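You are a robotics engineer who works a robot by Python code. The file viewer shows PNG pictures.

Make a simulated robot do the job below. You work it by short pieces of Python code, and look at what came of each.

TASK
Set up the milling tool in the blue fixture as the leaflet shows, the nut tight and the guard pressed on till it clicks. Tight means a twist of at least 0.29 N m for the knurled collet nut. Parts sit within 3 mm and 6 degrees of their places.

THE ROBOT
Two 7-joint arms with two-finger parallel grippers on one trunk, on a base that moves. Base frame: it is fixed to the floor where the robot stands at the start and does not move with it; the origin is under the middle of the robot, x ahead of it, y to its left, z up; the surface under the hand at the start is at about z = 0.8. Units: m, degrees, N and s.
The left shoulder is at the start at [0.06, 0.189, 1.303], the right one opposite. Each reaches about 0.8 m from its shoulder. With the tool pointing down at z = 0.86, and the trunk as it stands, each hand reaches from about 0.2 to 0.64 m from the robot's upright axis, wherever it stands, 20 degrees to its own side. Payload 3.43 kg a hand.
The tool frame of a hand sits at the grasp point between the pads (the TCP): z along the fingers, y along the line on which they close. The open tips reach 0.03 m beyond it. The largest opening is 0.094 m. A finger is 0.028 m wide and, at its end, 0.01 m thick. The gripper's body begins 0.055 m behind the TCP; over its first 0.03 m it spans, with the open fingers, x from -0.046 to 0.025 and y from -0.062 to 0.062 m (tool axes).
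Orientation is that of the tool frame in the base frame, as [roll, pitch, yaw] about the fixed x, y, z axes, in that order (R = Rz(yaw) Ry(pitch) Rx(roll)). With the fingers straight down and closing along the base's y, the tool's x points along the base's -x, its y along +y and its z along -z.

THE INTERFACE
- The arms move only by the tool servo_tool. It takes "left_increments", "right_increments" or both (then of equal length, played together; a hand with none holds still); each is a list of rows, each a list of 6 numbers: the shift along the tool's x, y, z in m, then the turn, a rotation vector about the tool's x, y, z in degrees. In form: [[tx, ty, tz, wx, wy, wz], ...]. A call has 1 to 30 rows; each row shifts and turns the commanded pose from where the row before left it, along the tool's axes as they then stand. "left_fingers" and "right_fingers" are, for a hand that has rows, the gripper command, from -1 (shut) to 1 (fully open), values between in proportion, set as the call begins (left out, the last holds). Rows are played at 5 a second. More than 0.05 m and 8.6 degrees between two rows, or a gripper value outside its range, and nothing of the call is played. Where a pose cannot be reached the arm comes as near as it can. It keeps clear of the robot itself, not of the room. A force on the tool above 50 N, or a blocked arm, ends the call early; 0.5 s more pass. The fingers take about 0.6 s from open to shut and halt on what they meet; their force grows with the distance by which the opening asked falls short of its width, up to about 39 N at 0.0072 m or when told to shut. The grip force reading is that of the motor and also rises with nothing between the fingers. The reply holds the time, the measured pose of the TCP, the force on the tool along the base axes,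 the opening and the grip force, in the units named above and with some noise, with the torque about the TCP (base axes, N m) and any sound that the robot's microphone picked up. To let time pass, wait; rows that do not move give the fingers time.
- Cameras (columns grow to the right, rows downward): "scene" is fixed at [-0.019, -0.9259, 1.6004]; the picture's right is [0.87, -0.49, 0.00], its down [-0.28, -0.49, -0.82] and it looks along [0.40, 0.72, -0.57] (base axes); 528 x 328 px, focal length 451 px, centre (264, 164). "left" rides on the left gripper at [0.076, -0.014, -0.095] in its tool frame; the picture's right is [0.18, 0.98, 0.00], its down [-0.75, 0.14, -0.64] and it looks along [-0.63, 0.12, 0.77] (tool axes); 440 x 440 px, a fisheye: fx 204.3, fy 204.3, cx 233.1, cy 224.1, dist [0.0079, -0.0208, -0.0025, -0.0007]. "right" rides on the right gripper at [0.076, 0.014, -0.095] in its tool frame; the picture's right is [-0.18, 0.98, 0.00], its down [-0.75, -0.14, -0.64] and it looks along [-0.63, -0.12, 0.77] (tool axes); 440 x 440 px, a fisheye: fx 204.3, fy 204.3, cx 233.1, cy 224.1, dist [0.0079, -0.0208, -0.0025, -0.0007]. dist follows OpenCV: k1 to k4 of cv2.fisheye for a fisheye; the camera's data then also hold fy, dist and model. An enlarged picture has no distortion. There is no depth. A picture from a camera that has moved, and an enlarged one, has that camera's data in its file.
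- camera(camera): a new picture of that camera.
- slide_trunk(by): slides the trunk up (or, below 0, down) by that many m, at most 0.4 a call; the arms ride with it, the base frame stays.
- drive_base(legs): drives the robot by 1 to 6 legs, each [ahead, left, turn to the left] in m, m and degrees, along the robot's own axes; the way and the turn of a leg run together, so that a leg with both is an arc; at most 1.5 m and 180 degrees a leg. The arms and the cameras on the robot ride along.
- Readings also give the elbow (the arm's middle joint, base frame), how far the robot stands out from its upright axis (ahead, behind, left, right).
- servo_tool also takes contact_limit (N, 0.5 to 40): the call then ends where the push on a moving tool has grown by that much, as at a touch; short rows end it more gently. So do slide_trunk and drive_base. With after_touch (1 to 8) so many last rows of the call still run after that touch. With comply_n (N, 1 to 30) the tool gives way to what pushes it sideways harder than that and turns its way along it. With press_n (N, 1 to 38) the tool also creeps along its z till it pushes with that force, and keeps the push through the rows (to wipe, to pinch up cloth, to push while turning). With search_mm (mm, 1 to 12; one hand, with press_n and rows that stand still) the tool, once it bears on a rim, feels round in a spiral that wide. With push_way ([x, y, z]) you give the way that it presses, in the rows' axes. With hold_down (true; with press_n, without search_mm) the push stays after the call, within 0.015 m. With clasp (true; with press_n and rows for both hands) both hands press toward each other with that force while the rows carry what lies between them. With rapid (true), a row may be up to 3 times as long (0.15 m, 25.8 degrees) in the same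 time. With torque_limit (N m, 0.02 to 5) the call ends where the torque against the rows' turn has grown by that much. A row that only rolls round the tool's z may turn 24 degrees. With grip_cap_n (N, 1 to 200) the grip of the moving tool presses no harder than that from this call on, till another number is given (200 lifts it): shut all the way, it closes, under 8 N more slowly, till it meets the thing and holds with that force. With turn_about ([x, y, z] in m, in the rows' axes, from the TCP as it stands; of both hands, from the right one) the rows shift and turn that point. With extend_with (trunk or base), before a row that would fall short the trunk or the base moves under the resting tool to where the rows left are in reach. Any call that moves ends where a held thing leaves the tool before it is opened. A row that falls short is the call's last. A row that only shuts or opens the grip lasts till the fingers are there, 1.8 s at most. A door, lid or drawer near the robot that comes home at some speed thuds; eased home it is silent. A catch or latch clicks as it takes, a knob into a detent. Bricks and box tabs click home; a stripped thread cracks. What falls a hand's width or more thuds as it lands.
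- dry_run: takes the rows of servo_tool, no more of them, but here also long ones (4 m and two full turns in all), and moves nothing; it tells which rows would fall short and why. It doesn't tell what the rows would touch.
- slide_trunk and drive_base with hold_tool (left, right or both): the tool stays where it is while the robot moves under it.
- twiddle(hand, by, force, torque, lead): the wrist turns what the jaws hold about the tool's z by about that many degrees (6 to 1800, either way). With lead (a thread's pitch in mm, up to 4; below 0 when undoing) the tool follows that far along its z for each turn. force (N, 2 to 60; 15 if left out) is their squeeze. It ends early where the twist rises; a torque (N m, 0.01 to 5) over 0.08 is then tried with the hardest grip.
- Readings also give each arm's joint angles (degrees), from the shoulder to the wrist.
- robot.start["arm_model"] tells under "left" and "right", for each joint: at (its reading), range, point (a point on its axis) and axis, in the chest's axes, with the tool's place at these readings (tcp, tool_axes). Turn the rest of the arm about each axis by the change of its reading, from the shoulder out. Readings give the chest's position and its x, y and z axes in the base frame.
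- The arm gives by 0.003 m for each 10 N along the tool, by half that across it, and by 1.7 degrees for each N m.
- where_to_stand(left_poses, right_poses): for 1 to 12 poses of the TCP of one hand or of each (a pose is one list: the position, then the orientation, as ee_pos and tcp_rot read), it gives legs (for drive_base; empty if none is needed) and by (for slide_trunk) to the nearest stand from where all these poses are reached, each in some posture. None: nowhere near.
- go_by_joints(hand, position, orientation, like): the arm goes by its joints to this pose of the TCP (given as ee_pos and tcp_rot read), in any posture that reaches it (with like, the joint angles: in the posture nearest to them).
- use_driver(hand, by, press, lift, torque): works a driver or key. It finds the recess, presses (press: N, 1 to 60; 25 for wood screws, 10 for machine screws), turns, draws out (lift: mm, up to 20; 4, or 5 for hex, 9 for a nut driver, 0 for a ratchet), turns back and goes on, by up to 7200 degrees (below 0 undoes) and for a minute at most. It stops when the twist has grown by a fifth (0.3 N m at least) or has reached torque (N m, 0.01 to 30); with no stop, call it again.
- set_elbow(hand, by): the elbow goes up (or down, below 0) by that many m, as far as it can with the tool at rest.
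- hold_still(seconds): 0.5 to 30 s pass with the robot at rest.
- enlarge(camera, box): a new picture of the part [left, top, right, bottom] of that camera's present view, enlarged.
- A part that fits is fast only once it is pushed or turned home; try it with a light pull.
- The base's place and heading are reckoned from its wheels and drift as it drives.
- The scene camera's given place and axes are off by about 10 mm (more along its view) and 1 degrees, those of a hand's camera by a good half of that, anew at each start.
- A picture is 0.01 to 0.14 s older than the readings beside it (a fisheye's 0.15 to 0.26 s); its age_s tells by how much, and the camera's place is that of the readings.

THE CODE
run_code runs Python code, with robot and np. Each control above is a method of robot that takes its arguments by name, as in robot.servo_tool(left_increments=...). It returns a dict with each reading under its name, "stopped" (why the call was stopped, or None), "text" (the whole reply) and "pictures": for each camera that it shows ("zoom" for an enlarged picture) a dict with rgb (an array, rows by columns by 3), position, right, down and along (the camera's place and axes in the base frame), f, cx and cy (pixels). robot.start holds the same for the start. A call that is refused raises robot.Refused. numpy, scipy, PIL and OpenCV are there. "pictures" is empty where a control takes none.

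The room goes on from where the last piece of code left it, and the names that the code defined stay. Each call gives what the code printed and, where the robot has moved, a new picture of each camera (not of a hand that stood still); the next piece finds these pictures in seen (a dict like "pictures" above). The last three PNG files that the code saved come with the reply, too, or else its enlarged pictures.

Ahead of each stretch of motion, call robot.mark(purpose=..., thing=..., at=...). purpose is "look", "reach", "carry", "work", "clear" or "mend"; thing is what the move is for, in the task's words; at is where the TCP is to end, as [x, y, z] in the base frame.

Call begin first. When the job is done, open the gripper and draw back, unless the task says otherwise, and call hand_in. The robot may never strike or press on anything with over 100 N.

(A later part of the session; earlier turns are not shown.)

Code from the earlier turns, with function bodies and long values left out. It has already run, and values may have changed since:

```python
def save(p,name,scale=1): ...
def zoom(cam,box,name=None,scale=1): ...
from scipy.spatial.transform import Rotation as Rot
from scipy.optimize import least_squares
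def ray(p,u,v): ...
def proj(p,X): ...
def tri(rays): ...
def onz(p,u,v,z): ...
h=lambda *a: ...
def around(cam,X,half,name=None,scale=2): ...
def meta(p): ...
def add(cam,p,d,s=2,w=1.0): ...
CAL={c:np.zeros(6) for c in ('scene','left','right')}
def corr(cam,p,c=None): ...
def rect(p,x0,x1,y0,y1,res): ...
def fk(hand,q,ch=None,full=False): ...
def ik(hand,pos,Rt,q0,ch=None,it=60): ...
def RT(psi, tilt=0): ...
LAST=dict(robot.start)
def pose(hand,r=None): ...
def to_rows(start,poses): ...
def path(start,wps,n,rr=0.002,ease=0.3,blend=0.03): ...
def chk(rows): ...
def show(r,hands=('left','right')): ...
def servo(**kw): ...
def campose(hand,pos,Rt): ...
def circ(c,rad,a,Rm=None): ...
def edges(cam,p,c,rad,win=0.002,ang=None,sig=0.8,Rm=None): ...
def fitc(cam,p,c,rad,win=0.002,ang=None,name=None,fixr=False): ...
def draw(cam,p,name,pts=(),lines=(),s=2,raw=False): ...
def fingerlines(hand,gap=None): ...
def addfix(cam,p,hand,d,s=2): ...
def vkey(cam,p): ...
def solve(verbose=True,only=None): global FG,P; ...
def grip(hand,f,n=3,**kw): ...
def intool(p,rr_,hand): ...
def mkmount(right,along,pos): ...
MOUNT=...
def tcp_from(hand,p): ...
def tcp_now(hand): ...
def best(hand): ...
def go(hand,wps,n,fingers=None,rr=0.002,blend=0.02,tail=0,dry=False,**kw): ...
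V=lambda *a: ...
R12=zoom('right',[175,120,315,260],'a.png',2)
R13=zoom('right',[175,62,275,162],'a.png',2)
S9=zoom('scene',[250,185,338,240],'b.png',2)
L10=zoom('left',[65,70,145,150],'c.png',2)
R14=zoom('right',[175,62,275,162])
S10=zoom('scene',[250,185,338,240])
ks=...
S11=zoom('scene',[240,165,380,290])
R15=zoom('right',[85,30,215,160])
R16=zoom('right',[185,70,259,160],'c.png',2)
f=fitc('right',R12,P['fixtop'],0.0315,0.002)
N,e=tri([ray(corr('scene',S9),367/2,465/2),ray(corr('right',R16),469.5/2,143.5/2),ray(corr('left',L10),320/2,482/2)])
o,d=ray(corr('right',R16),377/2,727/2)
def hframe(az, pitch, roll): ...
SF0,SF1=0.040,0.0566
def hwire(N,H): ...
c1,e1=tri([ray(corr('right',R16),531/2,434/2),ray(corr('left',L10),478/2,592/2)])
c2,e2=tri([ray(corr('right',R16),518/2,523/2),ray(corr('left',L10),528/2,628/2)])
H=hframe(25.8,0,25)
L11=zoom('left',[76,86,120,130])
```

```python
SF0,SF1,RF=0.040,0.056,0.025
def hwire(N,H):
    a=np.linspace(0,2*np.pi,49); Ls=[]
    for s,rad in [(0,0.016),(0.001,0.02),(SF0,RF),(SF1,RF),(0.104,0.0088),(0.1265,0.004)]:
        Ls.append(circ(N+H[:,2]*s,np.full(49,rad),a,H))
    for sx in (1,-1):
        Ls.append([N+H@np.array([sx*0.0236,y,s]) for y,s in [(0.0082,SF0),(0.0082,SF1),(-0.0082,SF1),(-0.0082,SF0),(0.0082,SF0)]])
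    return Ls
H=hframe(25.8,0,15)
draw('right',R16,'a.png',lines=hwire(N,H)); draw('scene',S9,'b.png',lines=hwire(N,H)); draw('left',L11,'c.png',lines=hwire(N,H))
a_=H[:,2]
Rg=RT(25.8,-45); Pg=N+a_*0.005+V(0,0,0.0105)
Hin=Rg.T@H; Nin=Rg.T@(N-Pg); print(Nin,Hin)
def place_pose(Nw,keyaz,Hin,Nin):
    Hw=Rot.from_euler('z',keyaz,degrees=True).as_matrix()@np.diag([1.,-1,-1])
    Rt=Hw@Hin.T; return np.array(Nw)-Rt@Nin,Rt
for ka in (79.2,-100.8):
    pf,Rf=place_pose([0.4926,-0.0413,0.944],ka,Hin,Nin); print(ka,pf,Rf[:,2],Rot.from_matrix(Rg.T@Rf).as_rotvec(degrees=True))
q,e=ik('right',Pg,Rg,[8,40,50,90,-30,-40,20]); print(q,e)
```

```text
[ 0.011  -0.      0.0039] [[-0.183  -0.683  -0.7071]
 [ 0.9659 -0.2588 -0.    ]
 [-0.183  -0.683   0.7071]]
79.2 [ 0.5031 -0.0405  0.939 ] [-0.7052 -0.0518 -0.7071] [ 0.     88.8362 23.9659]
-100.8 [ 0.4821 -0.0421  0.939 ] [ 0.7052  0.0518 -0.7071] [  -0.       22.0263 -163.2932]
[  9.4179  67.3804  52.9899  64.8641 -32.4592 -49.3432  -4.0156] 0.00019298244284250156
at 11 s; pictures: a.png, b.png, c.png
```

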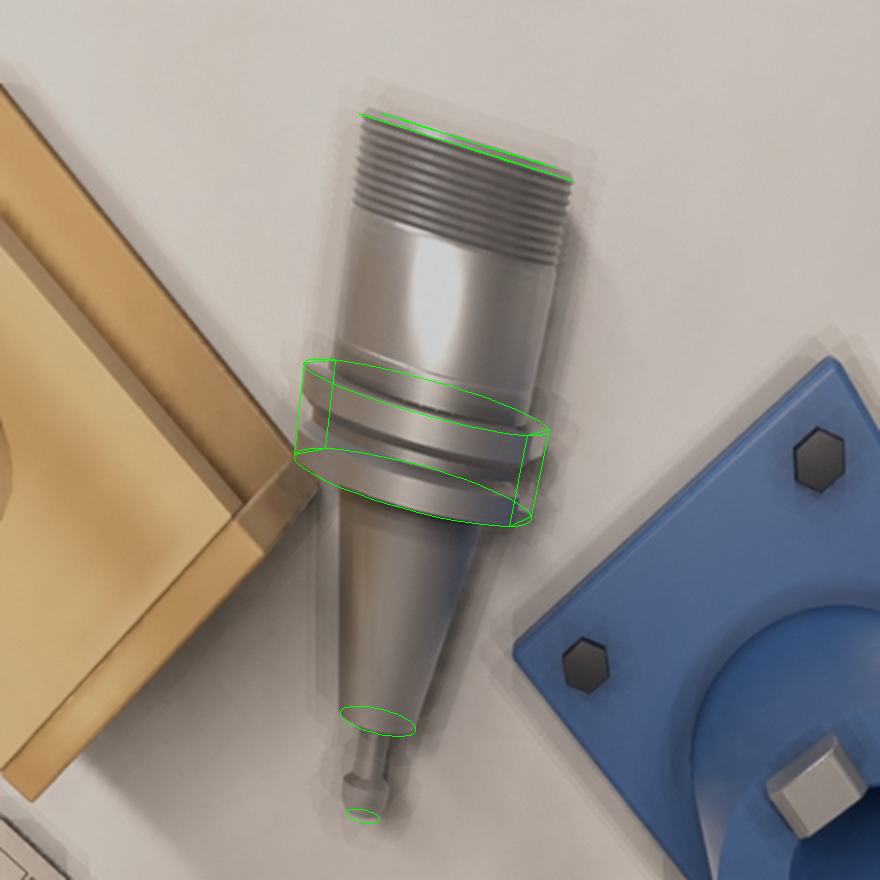

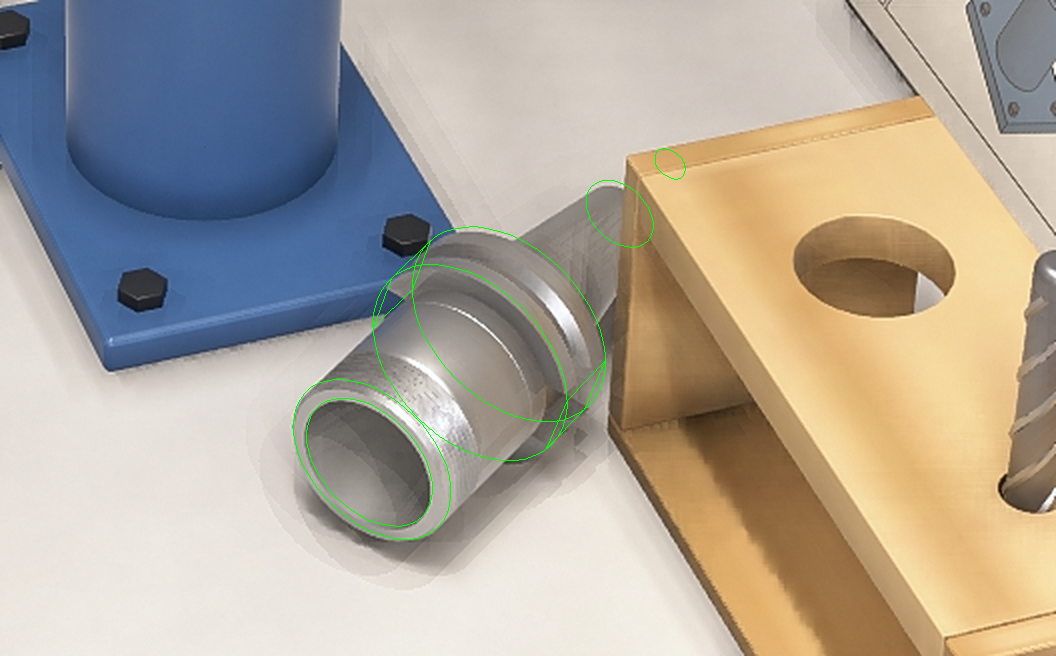

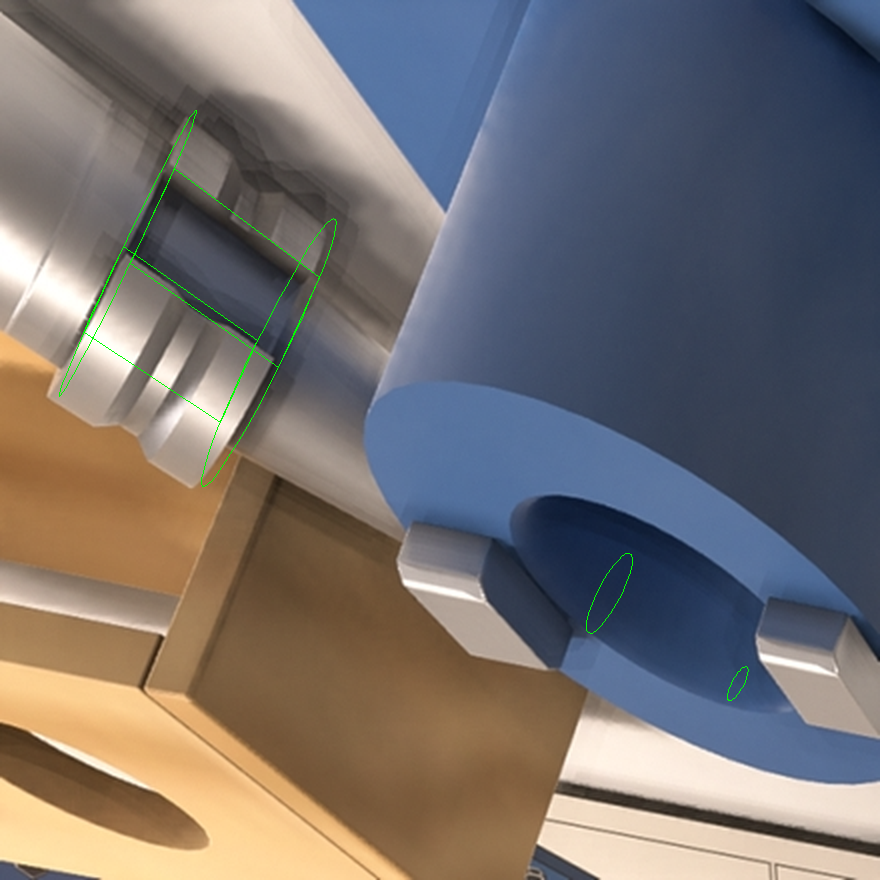

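```python
pf,Rf=place_pose([0.4926,-0.0413,0.944],-100.8,Hin,Nin)
Ppre=Pg-Rg[:,2]*0.03+V(0,0,0.035)
def rollpath(p0,R0,p1,R1,sgn,n):
    # swing of the tool's z and roll about it, spread evenly
    ax=np.cross(R0[:,2],R1[:,2]); sw=ax/np.linalg.norm(ax)*np.arccos(np.clip(R0[:,2]@R1[:,2],-1,1))
    tw=Rot.from_matrix((Rot.from_rotvec(sw).as_matrix()@R0).T@R1).as_rotvec()[2]
    if tw*sgn<0: tw+=sgn*2*np.pi
    return [(p0+(p1-p0)*t,Rot.from_rotvec(sw*t).as_matrix()@R0@Rot.from_rotvec([0,0,tw*t]).as_matrix()) for t in (np.arange(1,n+1)/n if np.isscalar(n) else n)],np.degrees(tw)
st=best('right')
for sgn in (1,-1):
    up=Pg+V(-0.01,0,0.16)
    rp,tw=rollpath(up,Rg,pf+V(0,0,0.10),Rf,sgn,8)
    seq=path(st,[(Ppre,Rg)],4)+[(Pg,Rg),(up,Rg)]+rp+[(pf,Rf)]
    print(sgn,tw,robot.dry_run(right_increments=to_rows(st,seq))['text'])
    q=np.array(LAST['right_joint angles'])
    for p_,R_ in seq:
        q,e=ik('right',p_,R_,q); print('   ',np.round(q).astype(int),round(e,4),'stud',p_+R_@(Nin+Hin[:,2]*0.127))
```

```text
1 195.36427197245916 right hand would fall short: row 10, 11, 12, 13, 14, 15 (row 10: joint 3, 5 at its end (1 is at the shoulder); short by 0.01 m and 11.0 degrees; another posture of the arm reaches the last pose; with extend_with the robot looks for a place from which the rows are in reach)
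    [ -8  46  18  90   9  20 -47] 0.0 stud [ 0.565  -0.052   0.9405]
    [  -1   20   80   54   65   13 -100] 0.0 stud [ 0.5651 -0.0772  0.914 ]
    [   8   27   93   47  132   28 -167] 0.0 stud [ 0.5587 -0.1099  0.8914]
    [  13   37   93   43  134   39 -170] 0.0061 stud [ 0.5531 -0.1277  0.8814]
    [   9   56   90   24  137   37 -170] 0.0 stud [ 0.5722 -0.1185  0.8252]
    [  10    8   92   67  135   35 -167] 0.0 stud [ 0.5622 -0.1185  0.9852]
    [   5    8   89   71  145   35 -148] 0.0001 stud [ 0.5762 -0.1369  0.9859]
    [   0    9   86   74  154   34 -128] 0.0001 stud [ 0.5781 -0.1547  0.9789]
    [  -5    4   91   70  162   30 -106] 0.0001 stud [ 0.5687 -0.1659  0.9663]
    [ -7   2  93  67 162  27 -80] 0.0097 stud [ 0.5511 -0.166   0.9505]
    [ -9   1  93  65 162  23 -53] 0.0194 stud [ 0.5296 -0.1524  0.9348]
    [-12   0  93  63 162  20 -27] 0.0287 stud [ 0.5097 -0.1251  0.9223]
    [-14   0  93  60 162  15   0] 0.0376 stud [ 0.4962 -0.0865  0.9158]
    [-16   0  93  57 162  10  27] 0.046 stud [ 0.4926 -0.0413  0.917 ]
    [-15  26  93  39 162  19  25] 0.0517 stud [ 0.4926 -0.0413  0.817 ]
-1 -164.63572802754084 right hand would fall short: row 7, 8, 9, 10, 11, 12, 13, 14, 15 (row 7: joint 3, 7 at its end (1 is at the shoulder); short by 0.011 m and 14.0 degrees; another posture of the arm reaches the last pose; with extend_with the robot looks for a place from which the rows are in reach)
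    [ -8  46  18  90   9  20 -47] 0.0 stud [ 0.565  -0.052   0.9405]
    [  -1   20   80   54   65   13 -100] 0.0 stud [ 0.5651 -0.0772  0.914 ]
    [   8   27   93   47  132   28 -167] 0.0 stud [ 0.5587 -0.1099  0.8914]
    [  13   37   93   43  134   39 -170] 0.0061 stud [ 0.5531 -0.1277  0.8814]
    [   9   56   90   24  137   37 -170] 0.0 stud [ 0.5722 -0.1185  0.8252]
    [  10    8   92   67  135   35 -167] 0.0 stud [ 0.5622 -0.1185  0.9852]
    [   7    5   93   62  122   28 -170] 0.0235 stud [ 0.5525 -0.0814  0.9859]
    [   2    3   93   59  107   19 -170] 0.042 stud [ 0.5392 -0.0502  0.979 ]
    [  -5    1   93   56   92   10 -170] 0.0513 stud [ 0.5244 -0.0271  0.9663]
    [ -12    0   93   56   77    0 -170] 0.0513 stud [ 0.5102 -0.0137  0.9505]
    [ -14    2   93   67    3  -26 -114] 0.0 stud [ 0.4986 -0.0101  0.9348]
    [ -18    3   90   67   15  -26 -142] 0.0 stud [ 0.4912 -0.0152  0.9223]
    [ -22    7   84   70   25  -27 -169] 0.0 stud [ 0.489  -0.0266  0.9158]
    [ -24   66  -20  138   13  -50 -170] 0.0226 stud [ 0.4926 -0.0413  0.917 ]
    [ -25   81  -12  122   15  -55 -170] 0.0164 stud [ 0.4926 -0.0413  0.817 ]
at 11 s; pictures: scene
```

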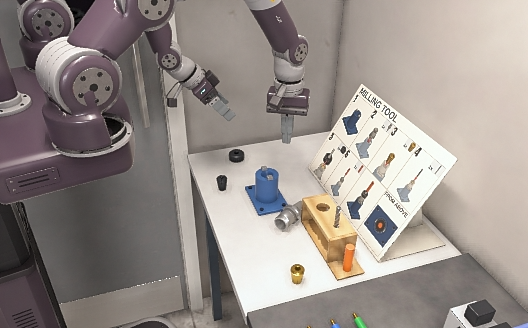

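```python
Ppre=Pg-Rg[:,2]*0.03+V(0,0,0.06)
qpre,e=ik('right',Ppre,Rg,[10,45,50,85,-30,-45,0]); print(qpre,e)
q0=np.array(LAST['right_joint angles'])
for t in np.linspace(0,1,9):
    p_,R_=fk('right',q0+(qpre-q0)*t); print(np.round(t,2),'tip',p_+R_[:,2]*0.03,'cam',p_+R_@MOUNT['right'][0])
up=Pg+V(-0.01,0,0.17)
rp,tw=rollpath(up,Rg,pf+V(0,0,0.10),Rf,1,8)
q=qpre
for p_,R_ in [(Pg,Rg),(up,Rg)]+rp+[(pf,Rf)]:
    q,e=ik('right',p_,R_,q); print('   ',np.round(q).astype(int),round(e,4),'stud',p_+R_@(Nin+Hin[:,2]*0.127),'cam',p_+R_@MOUNT['right'][0])
# the same by rows: tilt in the arm's plane first, then yaw
st=best('right')
pre=path(st,[(V(0.49,-0.15,1.0),RT(8,-8)),(V(0.46,-0.18,0.95),RT(5,-38)),(Ppre,Rg)],14,blend=0.015)
seq=pre+[(Pg,Rg),(up,Rg)]+rp+[(pf,Rf)]
print(robot.dry_run(right_increments=to_rows(st,seq))['text'])
q=q0
for p_,R_ in pre:
    q,e=ik('right',p_,R_,q); print('   ',np.round(q).astype(int),round(e,4))
```

```text
[ 12.1301  49.0664  54.8907  84.7823 -33.4096 -52.1086  -6.7934] 4.6133203870989325e-05
0.0 tip [ 0.5095 -0.1036  1.0151] cam [ 0.449  -0.1526  1.1397]
0.12 tip [ 0.5201 -0.1319  0.9853] cam [ 0.4451 -0.1757  1.1039]
0.25 tip [ 0.5254 -0.1552  0.9593] cam [ 0.4376 -0.1964  1.0698]
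0.38 tip [ 0.5257 -0.1727  0.937 ] cam [ 0.4268 -0.2133  1.0378]
0.5 tip [ 0.521  -0.1838  0.9186] cam [ 0.4125 -0.2258  1.0084]
0.62 tip [ 0.5118 -0.1885  0.9045] cam [ 0.3951 -0.233   0.9822]
0.75 tip [ 0.4985 -0.1874  0.8956] cam [ 0.375  -0.2345  0.9598]
0.88 tip [ 0.4817 -0.1814  0.8924] cam [ 0.3525 -0.2304  0.9422]
1.0 tip [ 0.4623 -0.1716  0.8957] cam [ 0.3282 -0.2208  0.9303]
    [  9  69  50  67 -32 -50  -5] 0.0 stud [ 0.5722 -0.1185  0.8252] cam [ 0.3474 -0.2116  0.8491]
    [ 10  30  54  98 -34 -47  -2] 0.0 stud [ 0.5622 -0.1185  0.9952] cam [ 0.3374 -0.2116  1.0191]
    [  5  30  52 101 -27 -47  21] 0.0 stud [ 0.5762 -0.1369  0.9946] cam [ 0.3357 -0.1611  1.0316]
    [  0  31  50 102 -20 -47  44] 0.0 stud [ 0.5781 -0.1547  0.9864] cam [ 0.3458 -0.1137  1.0509]
    [ -5  31  48 104 -12 -47  67] 0.0 stud [ 0.5687 -0.1659  0.9725] cam [ 0.3661 -0.0748  1.0746]
    [-10  31  46 104  -5 -46  90] 0.0 stud [ 0.5511 -0.166   0.9555] cam [ 0.3929 -0.0481  1.0999]
    [-14  31  45 104   2 -44 112] 0.0 stud [ 0.5296 -0.1524  0.9386] cam [ 0.4213 -0.0351  1.1237]
    [-18  31  44 103   9 -43 135] 0.0 stud [ 0.5097 -0.1251  0.9248] cam [ 0.4462 -0.0348  1.143 ]
    [-22  31  44 101  17 -41 156] 0.0 stud [ 0.4962 -0.0865  0.917 ] cam [ 0.4633 -0.0438  1.1555]
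    [-26  18  66  82  30 -32 170] 0.0001 stud [ 0.4926 -0.0413  0.917 ] cam [ 0.4698 -0.057   1.1599]
    [-26  31  85  50  30 -32 170] 0.0 stud [ 0.4926 -0.0413  0.817 ] cam [ 0.4698 -0.057   1.0599]
every row is in reach
    [-11  48  13  84   0  34 -37] 0.0
    [-10  48  14  85   0  32 -34] 0.0001
    [ -9  47  15  86   1  29 -30] 0.0
    [ -8  47  17  88   2  25 -23] 0.0
    [ -7  46  18  90   2  19 -16] 0.0
    [-5 46 20 92  2 14 -8] 0.0
    [ -4  41  32  91  13   3 -16] 0.0001
    [ -3  12  91  49  13   5 -17] 0.0002
    [ -1  13  93  55 -11 -12   7] 0.0
    [  1  18  93  58 -13 -27   4] 0.0
    [  6  22  93  56 -25 -33   6] 0.0001
    [  9  26  92  55 -34 -37   6] 0.0
    [ 11  29  92  53 -39 -40   6] 0.0
    [ 12  30  91  53 -42 -41   5] 0.0002
at 11 s; pictures: scene
```

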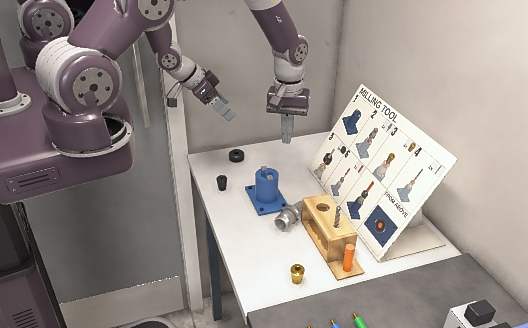

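```python
Ppre=Pg-Rg[:,2]*0.025+V(0,0,0.04)
W=[(V(0.49,-0.15,1.0),RT(8,-8)),(V(0.46,-0.18,0.95),RT(5,-38)),(Ppre,Rg)]
st=best('right'); pre=path(st,W,18,blend=0.015); print(chk(to_rows(st,pre)))
print(robot.dry_run(right_increments=to_rows(st,pre+[(Pg,Rg),(up,Rg)]+rp+[(pf,Rf)]))['text'])
robot.mark(purpose='mend',thing='tool holder that fell on the table',at=[float(x) for x in Pg])
r=go('right',W,18,fingers=0.34,blend=0.015)
R17=zoom('right',[165,85,305,225]); draw('right',R17,'a.png',lines=hwire(N,H))
S12=zoom('scene',[235,165,335,240]); draw('scene',S12,'b.png',lines=hwire(N,H)+fingerlines('right'))
```

```text
(np.float64(0.0159), np.float64(8.06))
every row is in reach
t 16.1 stopped: None
right [0.4467, -0.1795, 0.8928] [180.0, 44.6, -154.2] F [-0.1, 1.0, -0.5] T [0.02, 0.01, -0.01] gap 0.063 0.0 q [11.9, 76.1, 16.3, 105.7, -29.8, -60.0, -12.8]
  > right joints allow a turn about the tool's z of: [180.0, -160.0]
   best [ 0.4467 -0.1794  0.8928] err mm [ 0.293  -0.1332 -0.5441] rot err [-0.1062  0.2898  0.0469]
at 16 s; pictures: scene, right, a.png, b.png
```

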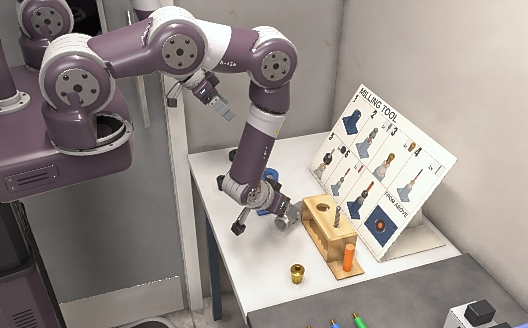

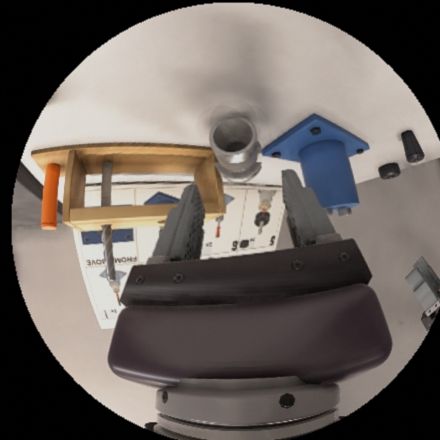

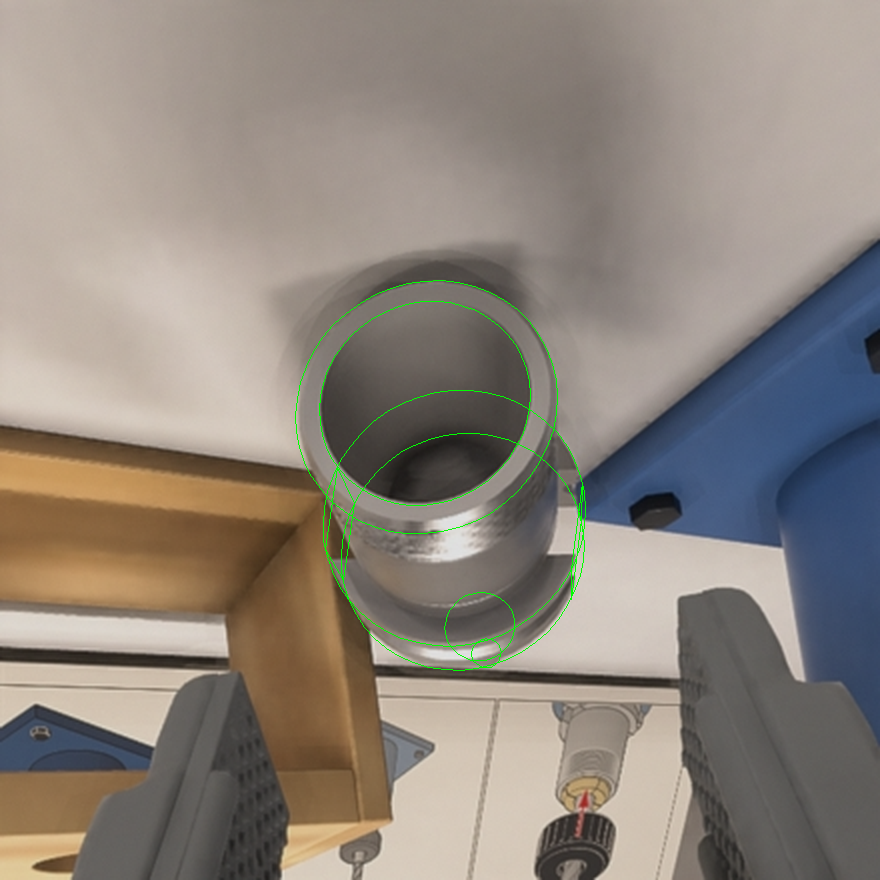

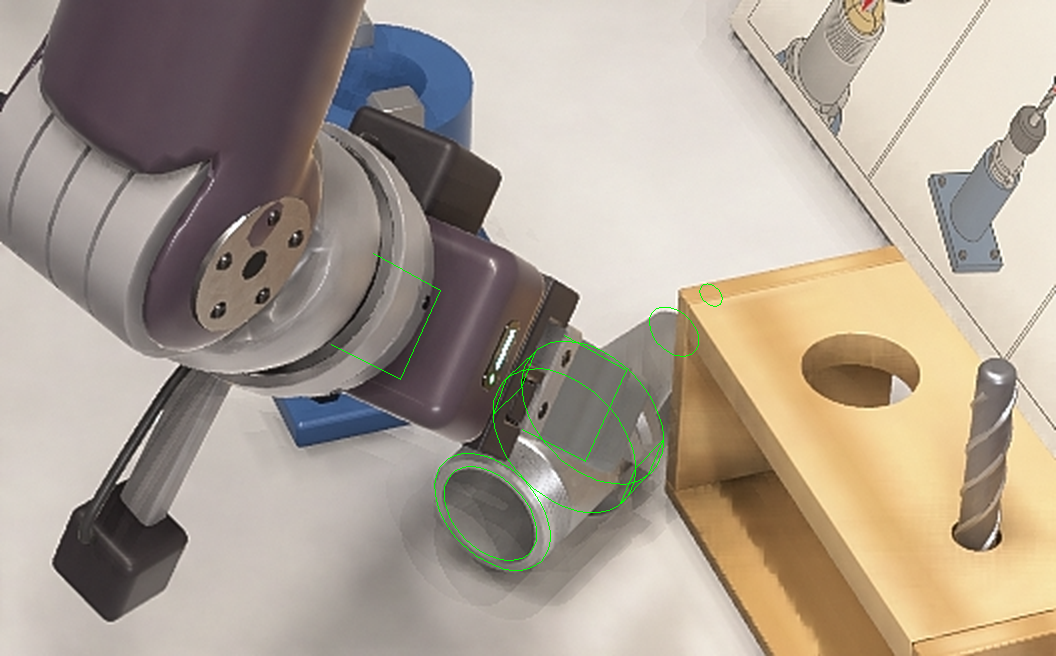

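```python
r=go('right',[(Pg,Rg)],6)
assert r['stopped'] is None
r=grip('right',-1,3)
R18=zoom('right',[170,135,310,275],'a.png',2)
assert 0.035<r['right_finger_gap']<0.043
b=best('right')
r=go('right',[(b[0]+V(-0.002,0.001,0.02),Rg)],4,tail=3)
R19=zoom('right',[170,135,310,275],'b.png',2)
S13=zoom('scene',[250,185,338,240],'c.png',2)
```

```text
t 17.8 stopped: None
right [0.4615, -0.1712, 0.8368] [180.0, 45.3, -154.0] F [-0.3, 0.5, -0.5] T [0.0, 0.0, -0.01] gap 0.063 0.1 q [9.6, 87.2, 14.6, 92.7, -29.3, -57.7, -10.0]
  > right joints allow a turn about the tool's z of: [180.0, -160.0]
   best [ 0.4618 -0.1709  0.8361] err mm [-0.5659  0.6892  0.469 ] rot err [ 0.1239 -0.2651  0.146 ]
t 18.7 stopped: None
right [0.4615, -0.1712, 0.837] [180.0, 45.2, -154.1] F [-0.5, -1.2, 0.5] T [-0.08, 0.0, -0.04] gap 0.0394 38.6 q [9.5, 87.1, 14.6, 92.8, -29.0, -57.7, -10.0]
  > right joints allow a turn about the tool's z of: [180.0, -160.0]
t 20.2 stopped: None
right [0.4609, -0.1701, 0.856] [179.9, 44.8, -154.3] F [-0.3, -0.1, -4.4] T [-0.1, 0.2, 0.02] gap 0.0394 38.6 q [9.3, 82.8, 15.6, 96.9, -28.6, -58.0, -10.3]
  > right joints allow a turn about the tool's z of: [180.0, -160.0]
   best [ 0.4602 -0.1696  0.8558] err mm [ 0.8619  0.4144 -0.4286] rot err [ 0.0004  0.2415 -0.0393]
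at 20 s; pictures: scene, right, a.png, b.png, c.png
```

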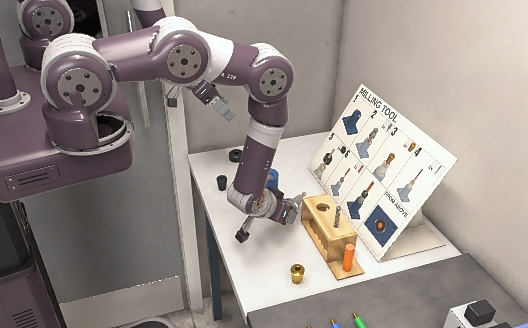

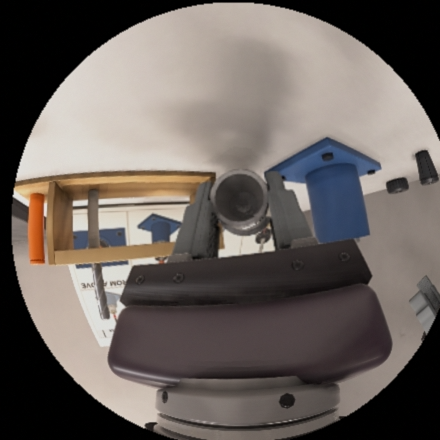

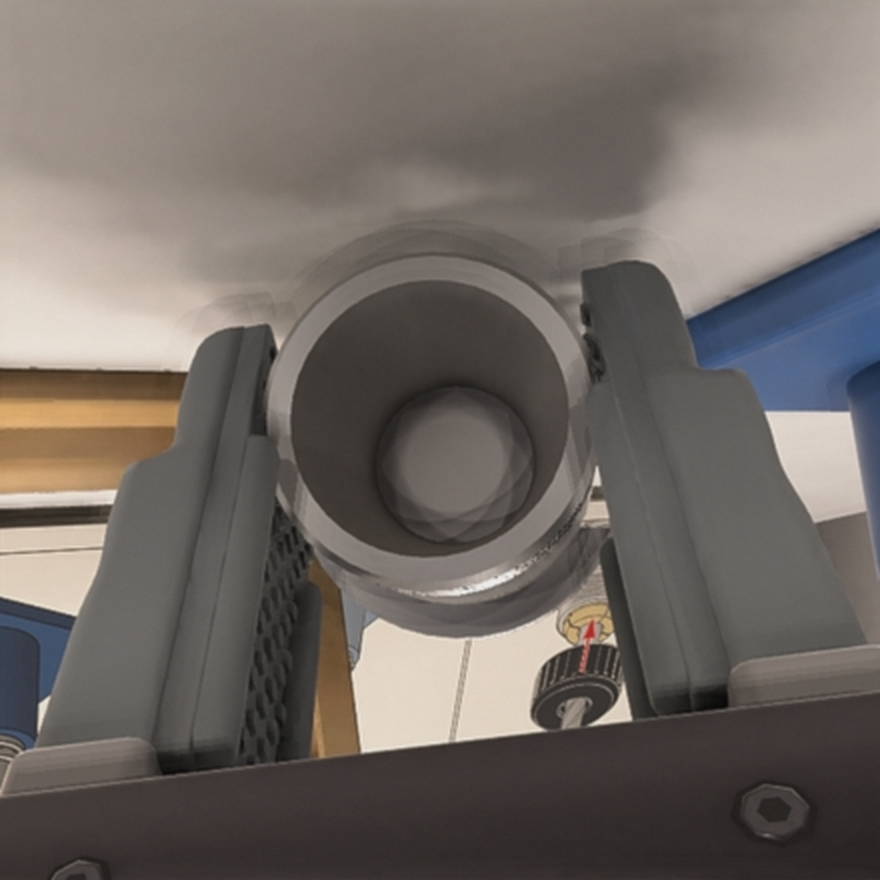

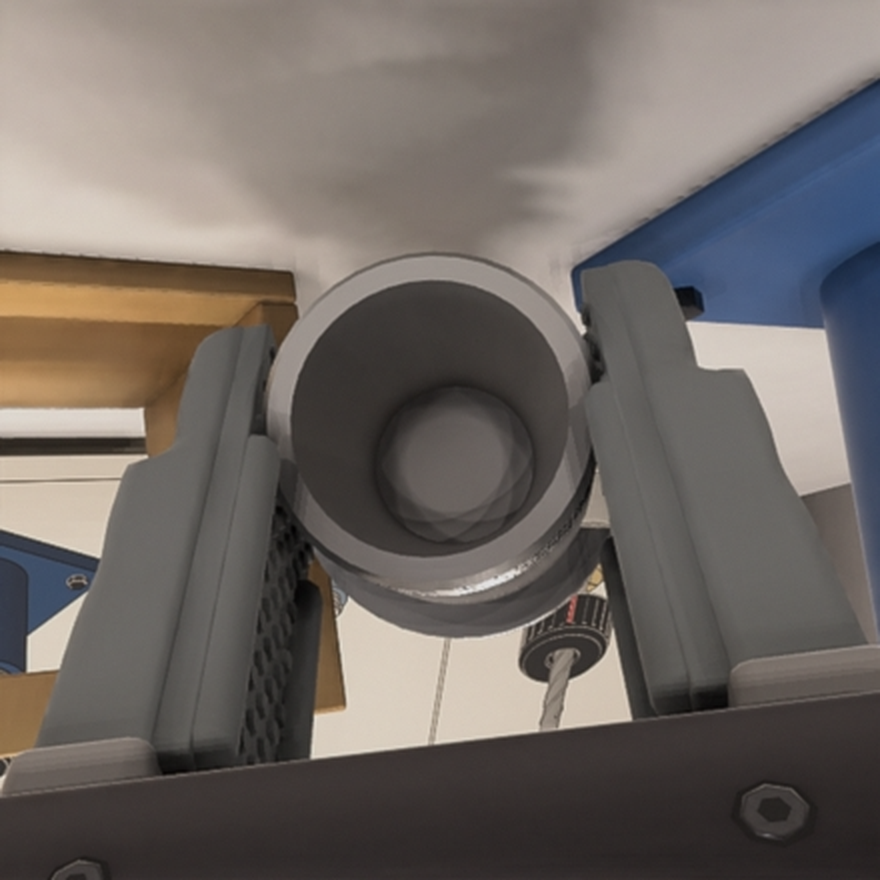

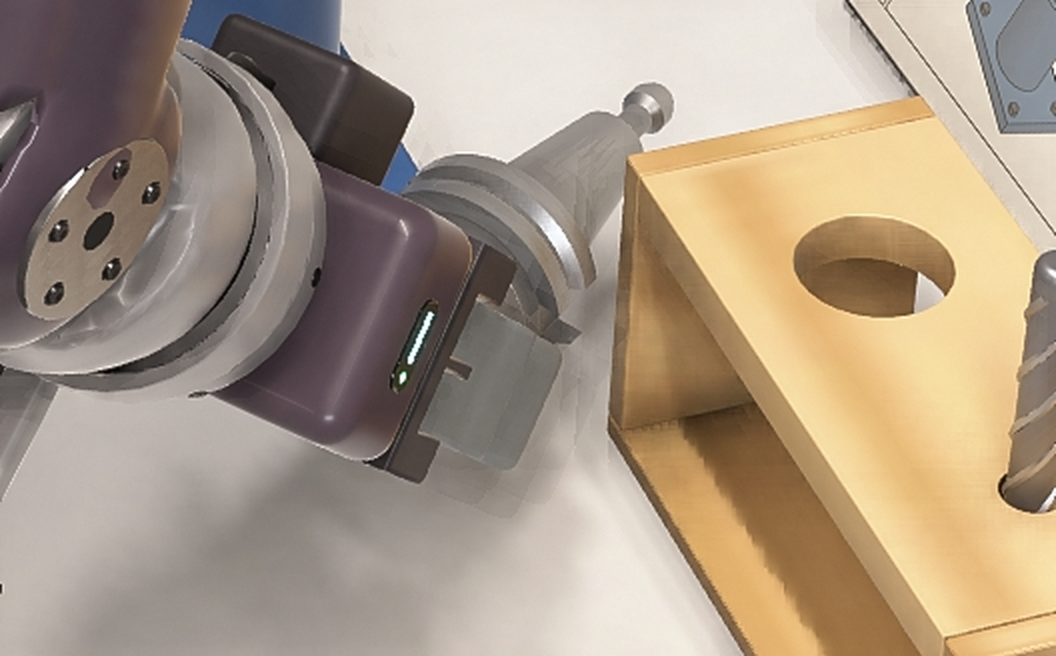

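```python
p0,R0=tcp_from('right',R18)
Hin=R0.T@H; Nin=R0.T@(N-p0)
# refine the nose centre in the hand from the last picture
def fit3(cam,p,c,Rm,rad,win=0.0012,ang=None,free=(0,1,2)):
    q=corr(cam,p); c=np.array(c,float)
    for w in (win,win/2):
        E=edges(cam,p,c,rad,w,ang,Rm=Rm); rs=[ray(q,u,v) for u,v in E]; O_=rs[0][0]; D_=np.array([x[1] for x in rs])
        def res(x):
            d=np.zeros(3); d[list(free)]=x; cc=c+Rm@d
            t=((cc-O_)@Rm[:,2])/(D_@Rm[:,2]); return (np.linalg.norm(O_+D_*t[:,None]-cc,axis=1)-rad)*1000
        s=least_squares(res,np.zeros(len(free)),loss='cauchy',f_scale=0.1,x_scale=0.001); d=np.zeros(3); d[list(free)]=s.x; c=c+Rm@d
    return c,float(np.mean(abs(s.fun)<0.2))
p1,R1=tcp_from('right',R19); c,ok=fit3('right',R19,p1+R1@Nin,R1@Hin,0.016); print(Nin,R1.T@(c-p1),ok)
Nin=(Nin+R1.T@(c-p1))/2
pf,Rf=place_pose([0.4926,-0.0413,0.944],-100.8,Hin,Nin)
b=best('right'); up=V(0.452,-0.168,0.985)
tt=np.linspace(0,1,401); v=np.minimum(1,np.minimum(tt,1-tt)/0.14)+0.1; cs=np.r_[0,np.cumsum((v[1:]+v[:-1])/2)]; cs/=cs[-1]
ts=np.interp(np.arange(1,31)/30,tt,cs)
rp,tw=rollpath(up,Rg,pf+V(0,0,0.10),Rf,1,ts); print(tw,chk(to_rows((up,Rg),rp)))
d=robot.dry_run(right_increments=to_rows(b,[(up,Rg)]+rp[1::2]+[(pf,Rf)]))['text']; print(d)
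assert 'every row' in d
robot.mark(purpose='carry',thing='tool holder into the blue fixture',at=[float(x) for x in pf])
r=go('right',[(up,Rg)],7)
assert r['stopped'] is None
b=best('right'); rp,tw=rollpath(b[0],b[1],pf+V(0,0,0.10),Rf,1,ts)
r=servo(right_increments=to_rows(b,rp))
p1,R1=tcp_now('right'); print((p1-pf)*1000,Rot.from_matrix(R1@Rf.T).as_rotvec(degrees=True))
wl=hwire(p1+R1@Nin,R1@Hin)
R20=zoom('right',[170,135,310,275]); draw('right',R20,'a.png',lines=wl)
L12=zoom('left',[45,95,150,235]); draw('left',L12,'b.png',lines=wl)
S14=zoom('scene',[215,105,320,190]); draw('scene',S14,'c.png',lines=wl)
```

```text
[ 0.0104 -0.0012  0.0042] [ 0.0113 -0.0002  0.0052] 0.9833333333333333
195.36244031034724 (np.float64(0.0053), np.float64(7.48))
every row is in reach
t 22.1 stopped: None
right [0.4506, -0.17, 0.9838] [-179.8, 45.2, -154.1] F [-0.1, 0.8, -6.0] T [-0.09, 0.22, -0.02] gap 0.0394 38.9 q [9.5, 57.8, 18.0, 118.8, -28.9, -57.7, -10.2]
  > right joints allow a turn about the tool's z of: [180.0, -160.0]
   best [ 0.4511 -0.1693  0.9843] err mm [-0.9203 -1.345  -0.7333] rot err [-0.0577 -0.2755 -0.0443]
t 28.9 stopped: None
right [0.4821, -0.0417, 1.04] [179.9, -45.0, 4.4] F [0.4, -0.7, -5.8] T [0.01, 0.05, -0.01] gap 0.0394 39.4 q [-26.2, 21.7, 59.4, 87.9, 27.3, -35.1, 172.8]
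  > right joints allow a turn about the tool's z of: [0.0, -350.0]
[ 0.3445  2.006  98.2893] [-0.1071 -0.1697  0.3158]
at 29 s; pictures: scene, right, a.png, b.png, c.png
```

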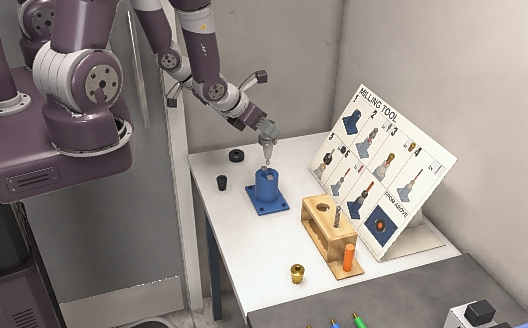

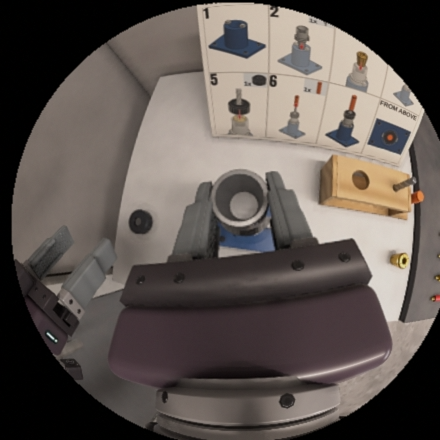

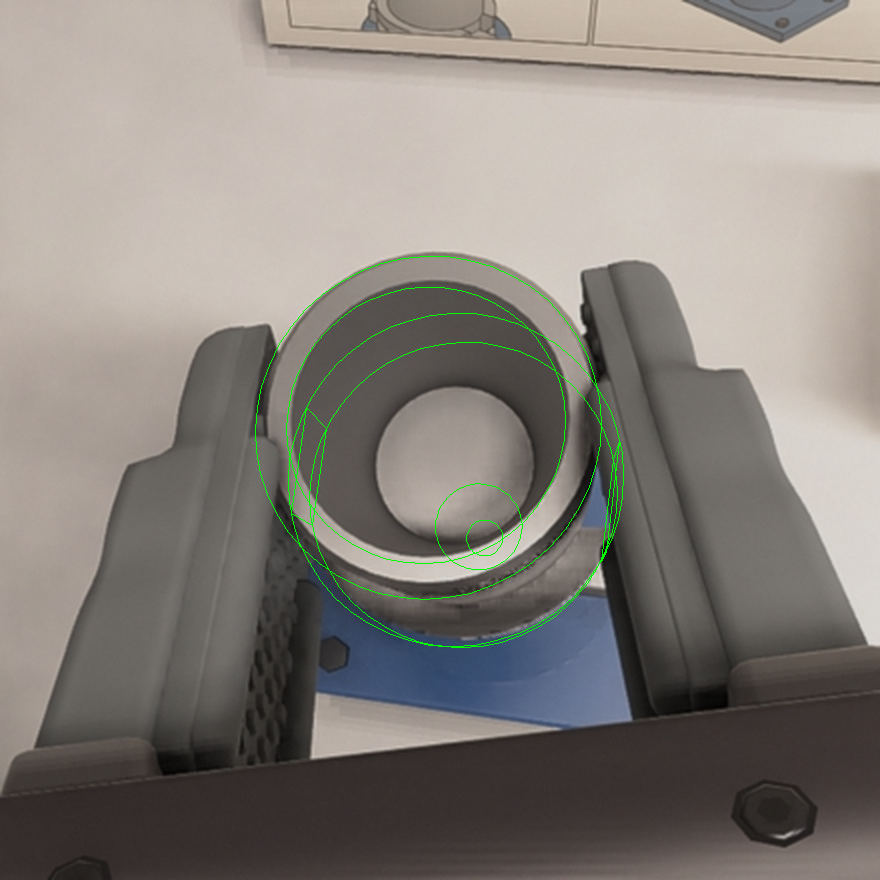

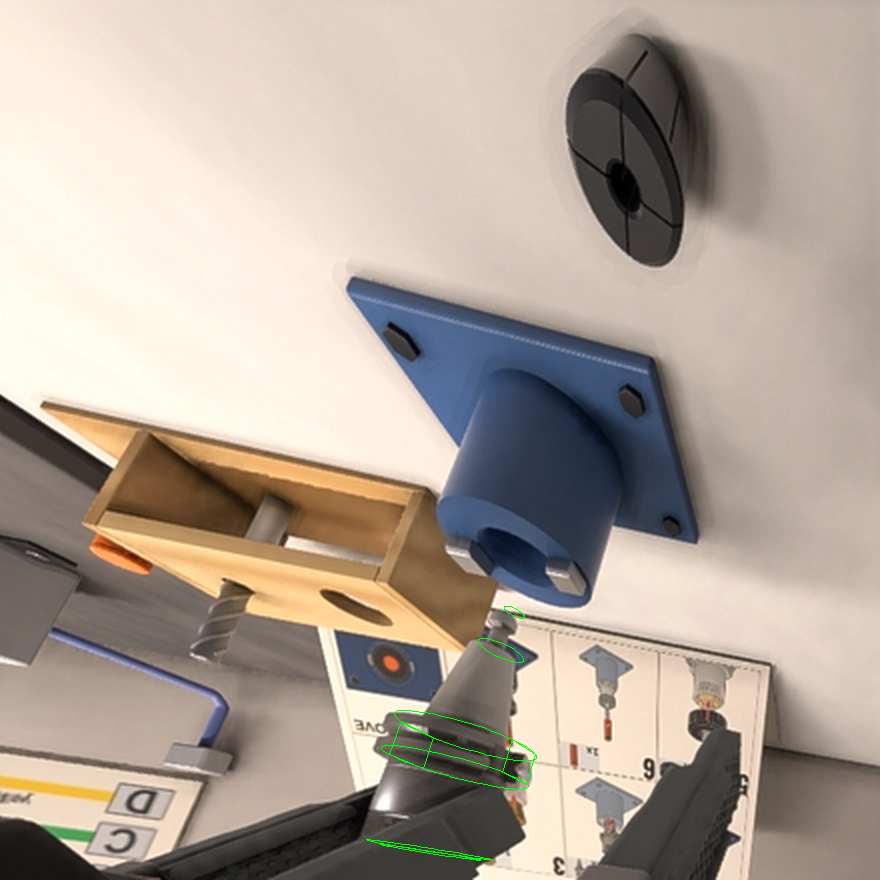

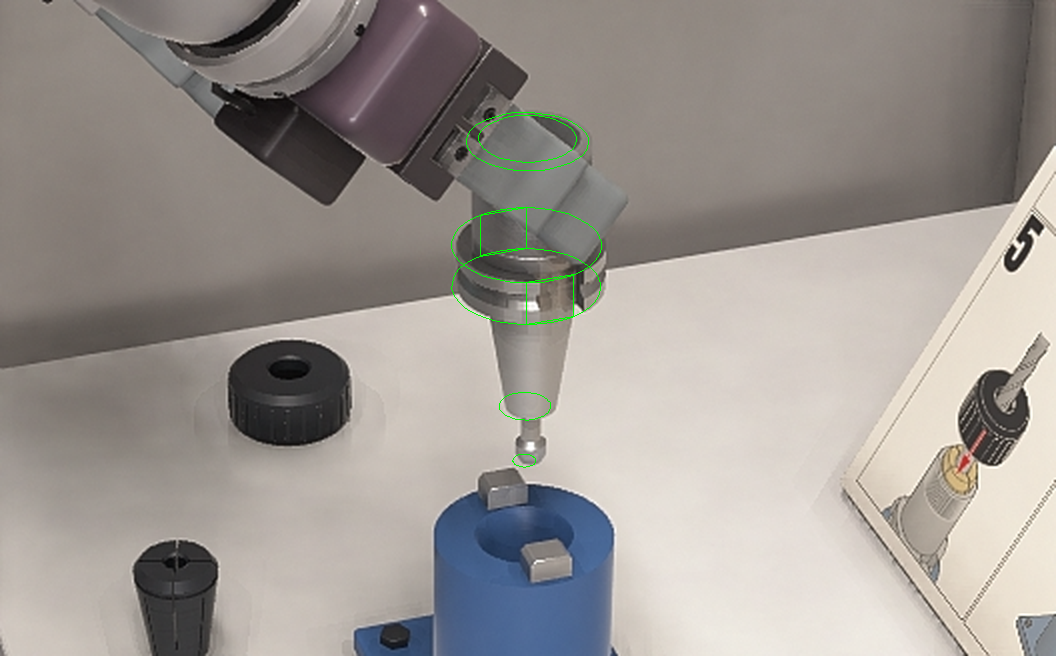

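```python
S15=zoom('scene',[225,130,313,185]); 
L13=zoom('left',[55,100,145,195])
F=P['fixtop']
def fixwire():
    a=np.linspace(0,2*np.pi,61); return [circ(F,np.full(61,0.0316),a),circ(F,np.full(61,0.016),a),[F,F+V(0,0,0.15)]]
draw('scene',S15,'a.png',lines=fixwire(),pts=[P['keyL'],P['keyR']]); draw('left',L13,'b.png',lines=fixwire(),pts=[P['keyL'],P['keyR'],P['boltFL'],P['boltFR'],P['boltBL']])
R21=zoom('right',[320,140,430,280]); draw('right',R21,'c.png',pts=[P[k] for k in ['rackTL','rackTR','rackTRb','rackc','cutter','cuthole','guard','gcollet']])
```

```text
at 29 s; pictures: a.png, b.png, c.png
```

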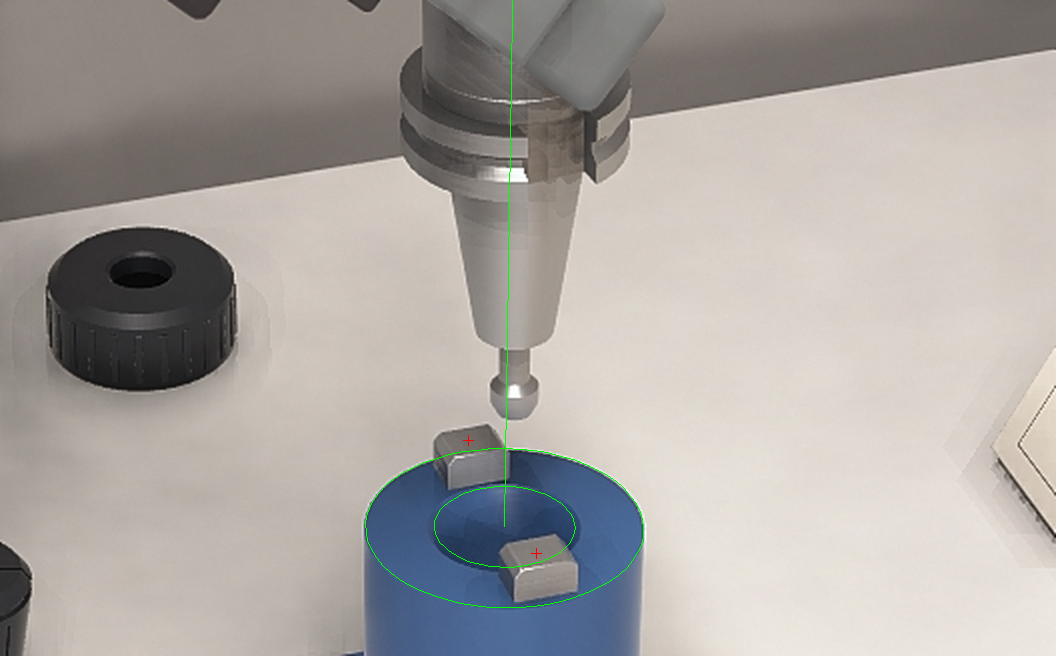

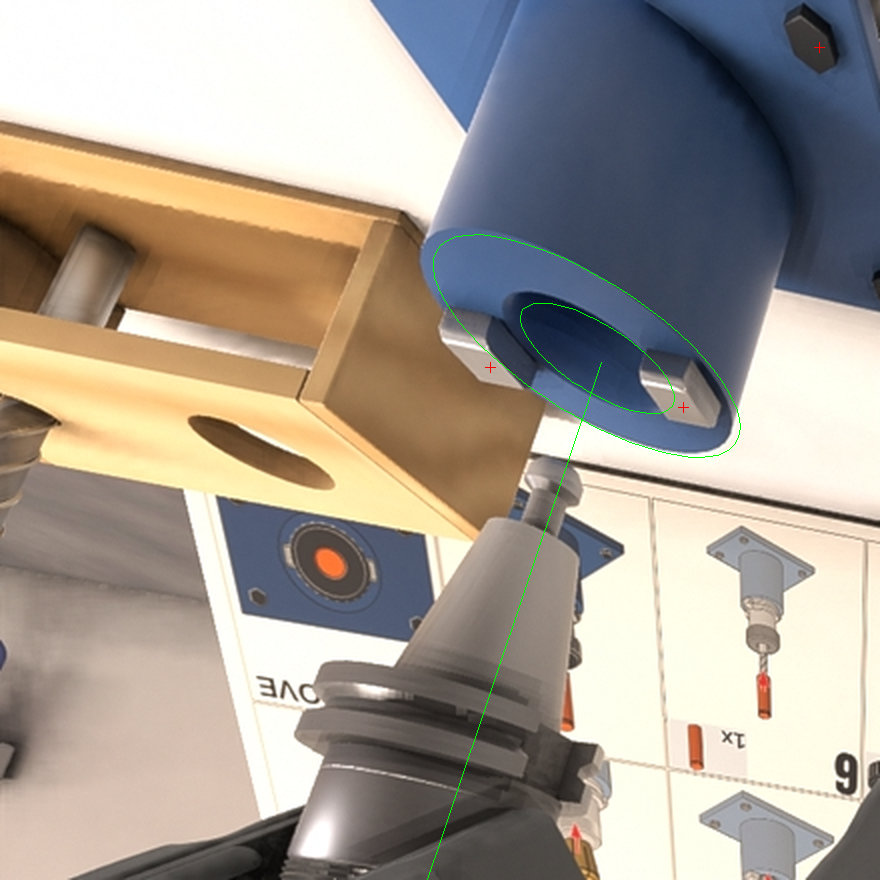

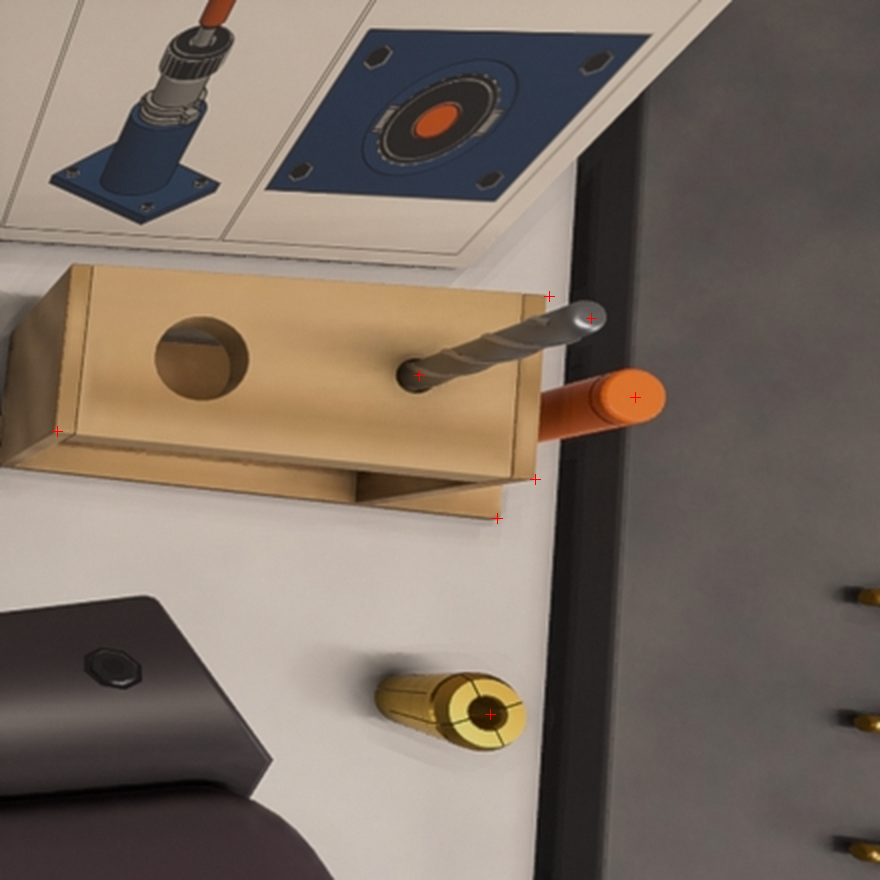

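```python
def localize(cam,p,obs,s=2):
    """a copy of the picture's data whose pose is refined on known points; use with raw=True"""
    def res(x):
        q=corr(cam,p,CAL[cam]+x); r=[]
        for X,(u,v) in obs:
            o,d=ray(q,u/s,v/s); D=np.array(X)-o; r+=list((D-d*(D@d))/0.0003)
        return np.r_[r,x/np.array([.001]*3+[.003]*3)]
    x=least_squares(res,np.zeros(6),x_scale=0.001).x
    return corr(cam,p,CAL[cam]+x)
f=fitc('left',L13,F,0.0318,0.003); print(f)
qL=localize('left',L13,[(F,f[2]*2),(P['boltFL'],(811,39)),(P['rackTL'],(322,403))])
f=fitc('scene',S15,F,0.0318,0.002); print(f)
qS=localize('scene',S15,[(F,f[2]*2)])
K,e=tri([ray(qS,514/2,398/2),ray(qL,554/2,484/2)]); print('knob',K,(K-F)*1000,e)
T_,e=tri([ray(qS,514.5/2,333/2),ray(qL,532/2,544/2)]); print('taper end',T_,(T_-F)*1000,e)
p1,R1=tcp_now('right'); Nw=p1+R1@Nin; print('nose by hand',Nw,(Nw-F)*1000,(R1@Hin)[:,2])
def Hup(az,tx=0,ty=0): return Rot.from_rotvec([tx,ty,0],degrees=True).as_matrix()@Rot.from_euler('z',az,degrees=True).as_matrix()@np.diag([1.,-1,-1])
Nt=V(F[0]+0.0008,F[1]-0.0012,1.0425); Ht=Hup(85.5-180,0,-0.3)
draw('scene',qS,'a.png',lines=hwire(Nt,Ht),raw=True); draw('left',qL,'b.png',lines=hwire(Nt,Ht)+fixwire()[:1],raw=True)
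```

```text
(array([ 0.4912, -0.0429,  0.8863]), np.float64(0.03166066942449586), array([295.3463, 178.579 ]), 0.8421052631578947)
(array([ 0.4922, -0.0417,  0.8863]), np.float64(0.03173197687366829), array([251.9939, 263.9073]), 0.8363636363636363)
knob [ 0.4943 -0.0426  0.9225] [ 1.6843 -1.3013 36.1413] [0.0005516116308629239, 0.0005516116308626374]
taper end [ 0.4941 -0.0429  0.94  ] [ 1.4229 -1.5155 53.6713] [0.0005848476025624066, 0.0005848476025626319]
nose by hand [ 0.4929 -0.0392  1.0423] [  0.2766   2.1179 155.9903] [ 0.003  -0.0019 -1.    ]
at 29 s; pictures: a.png, b.png
```

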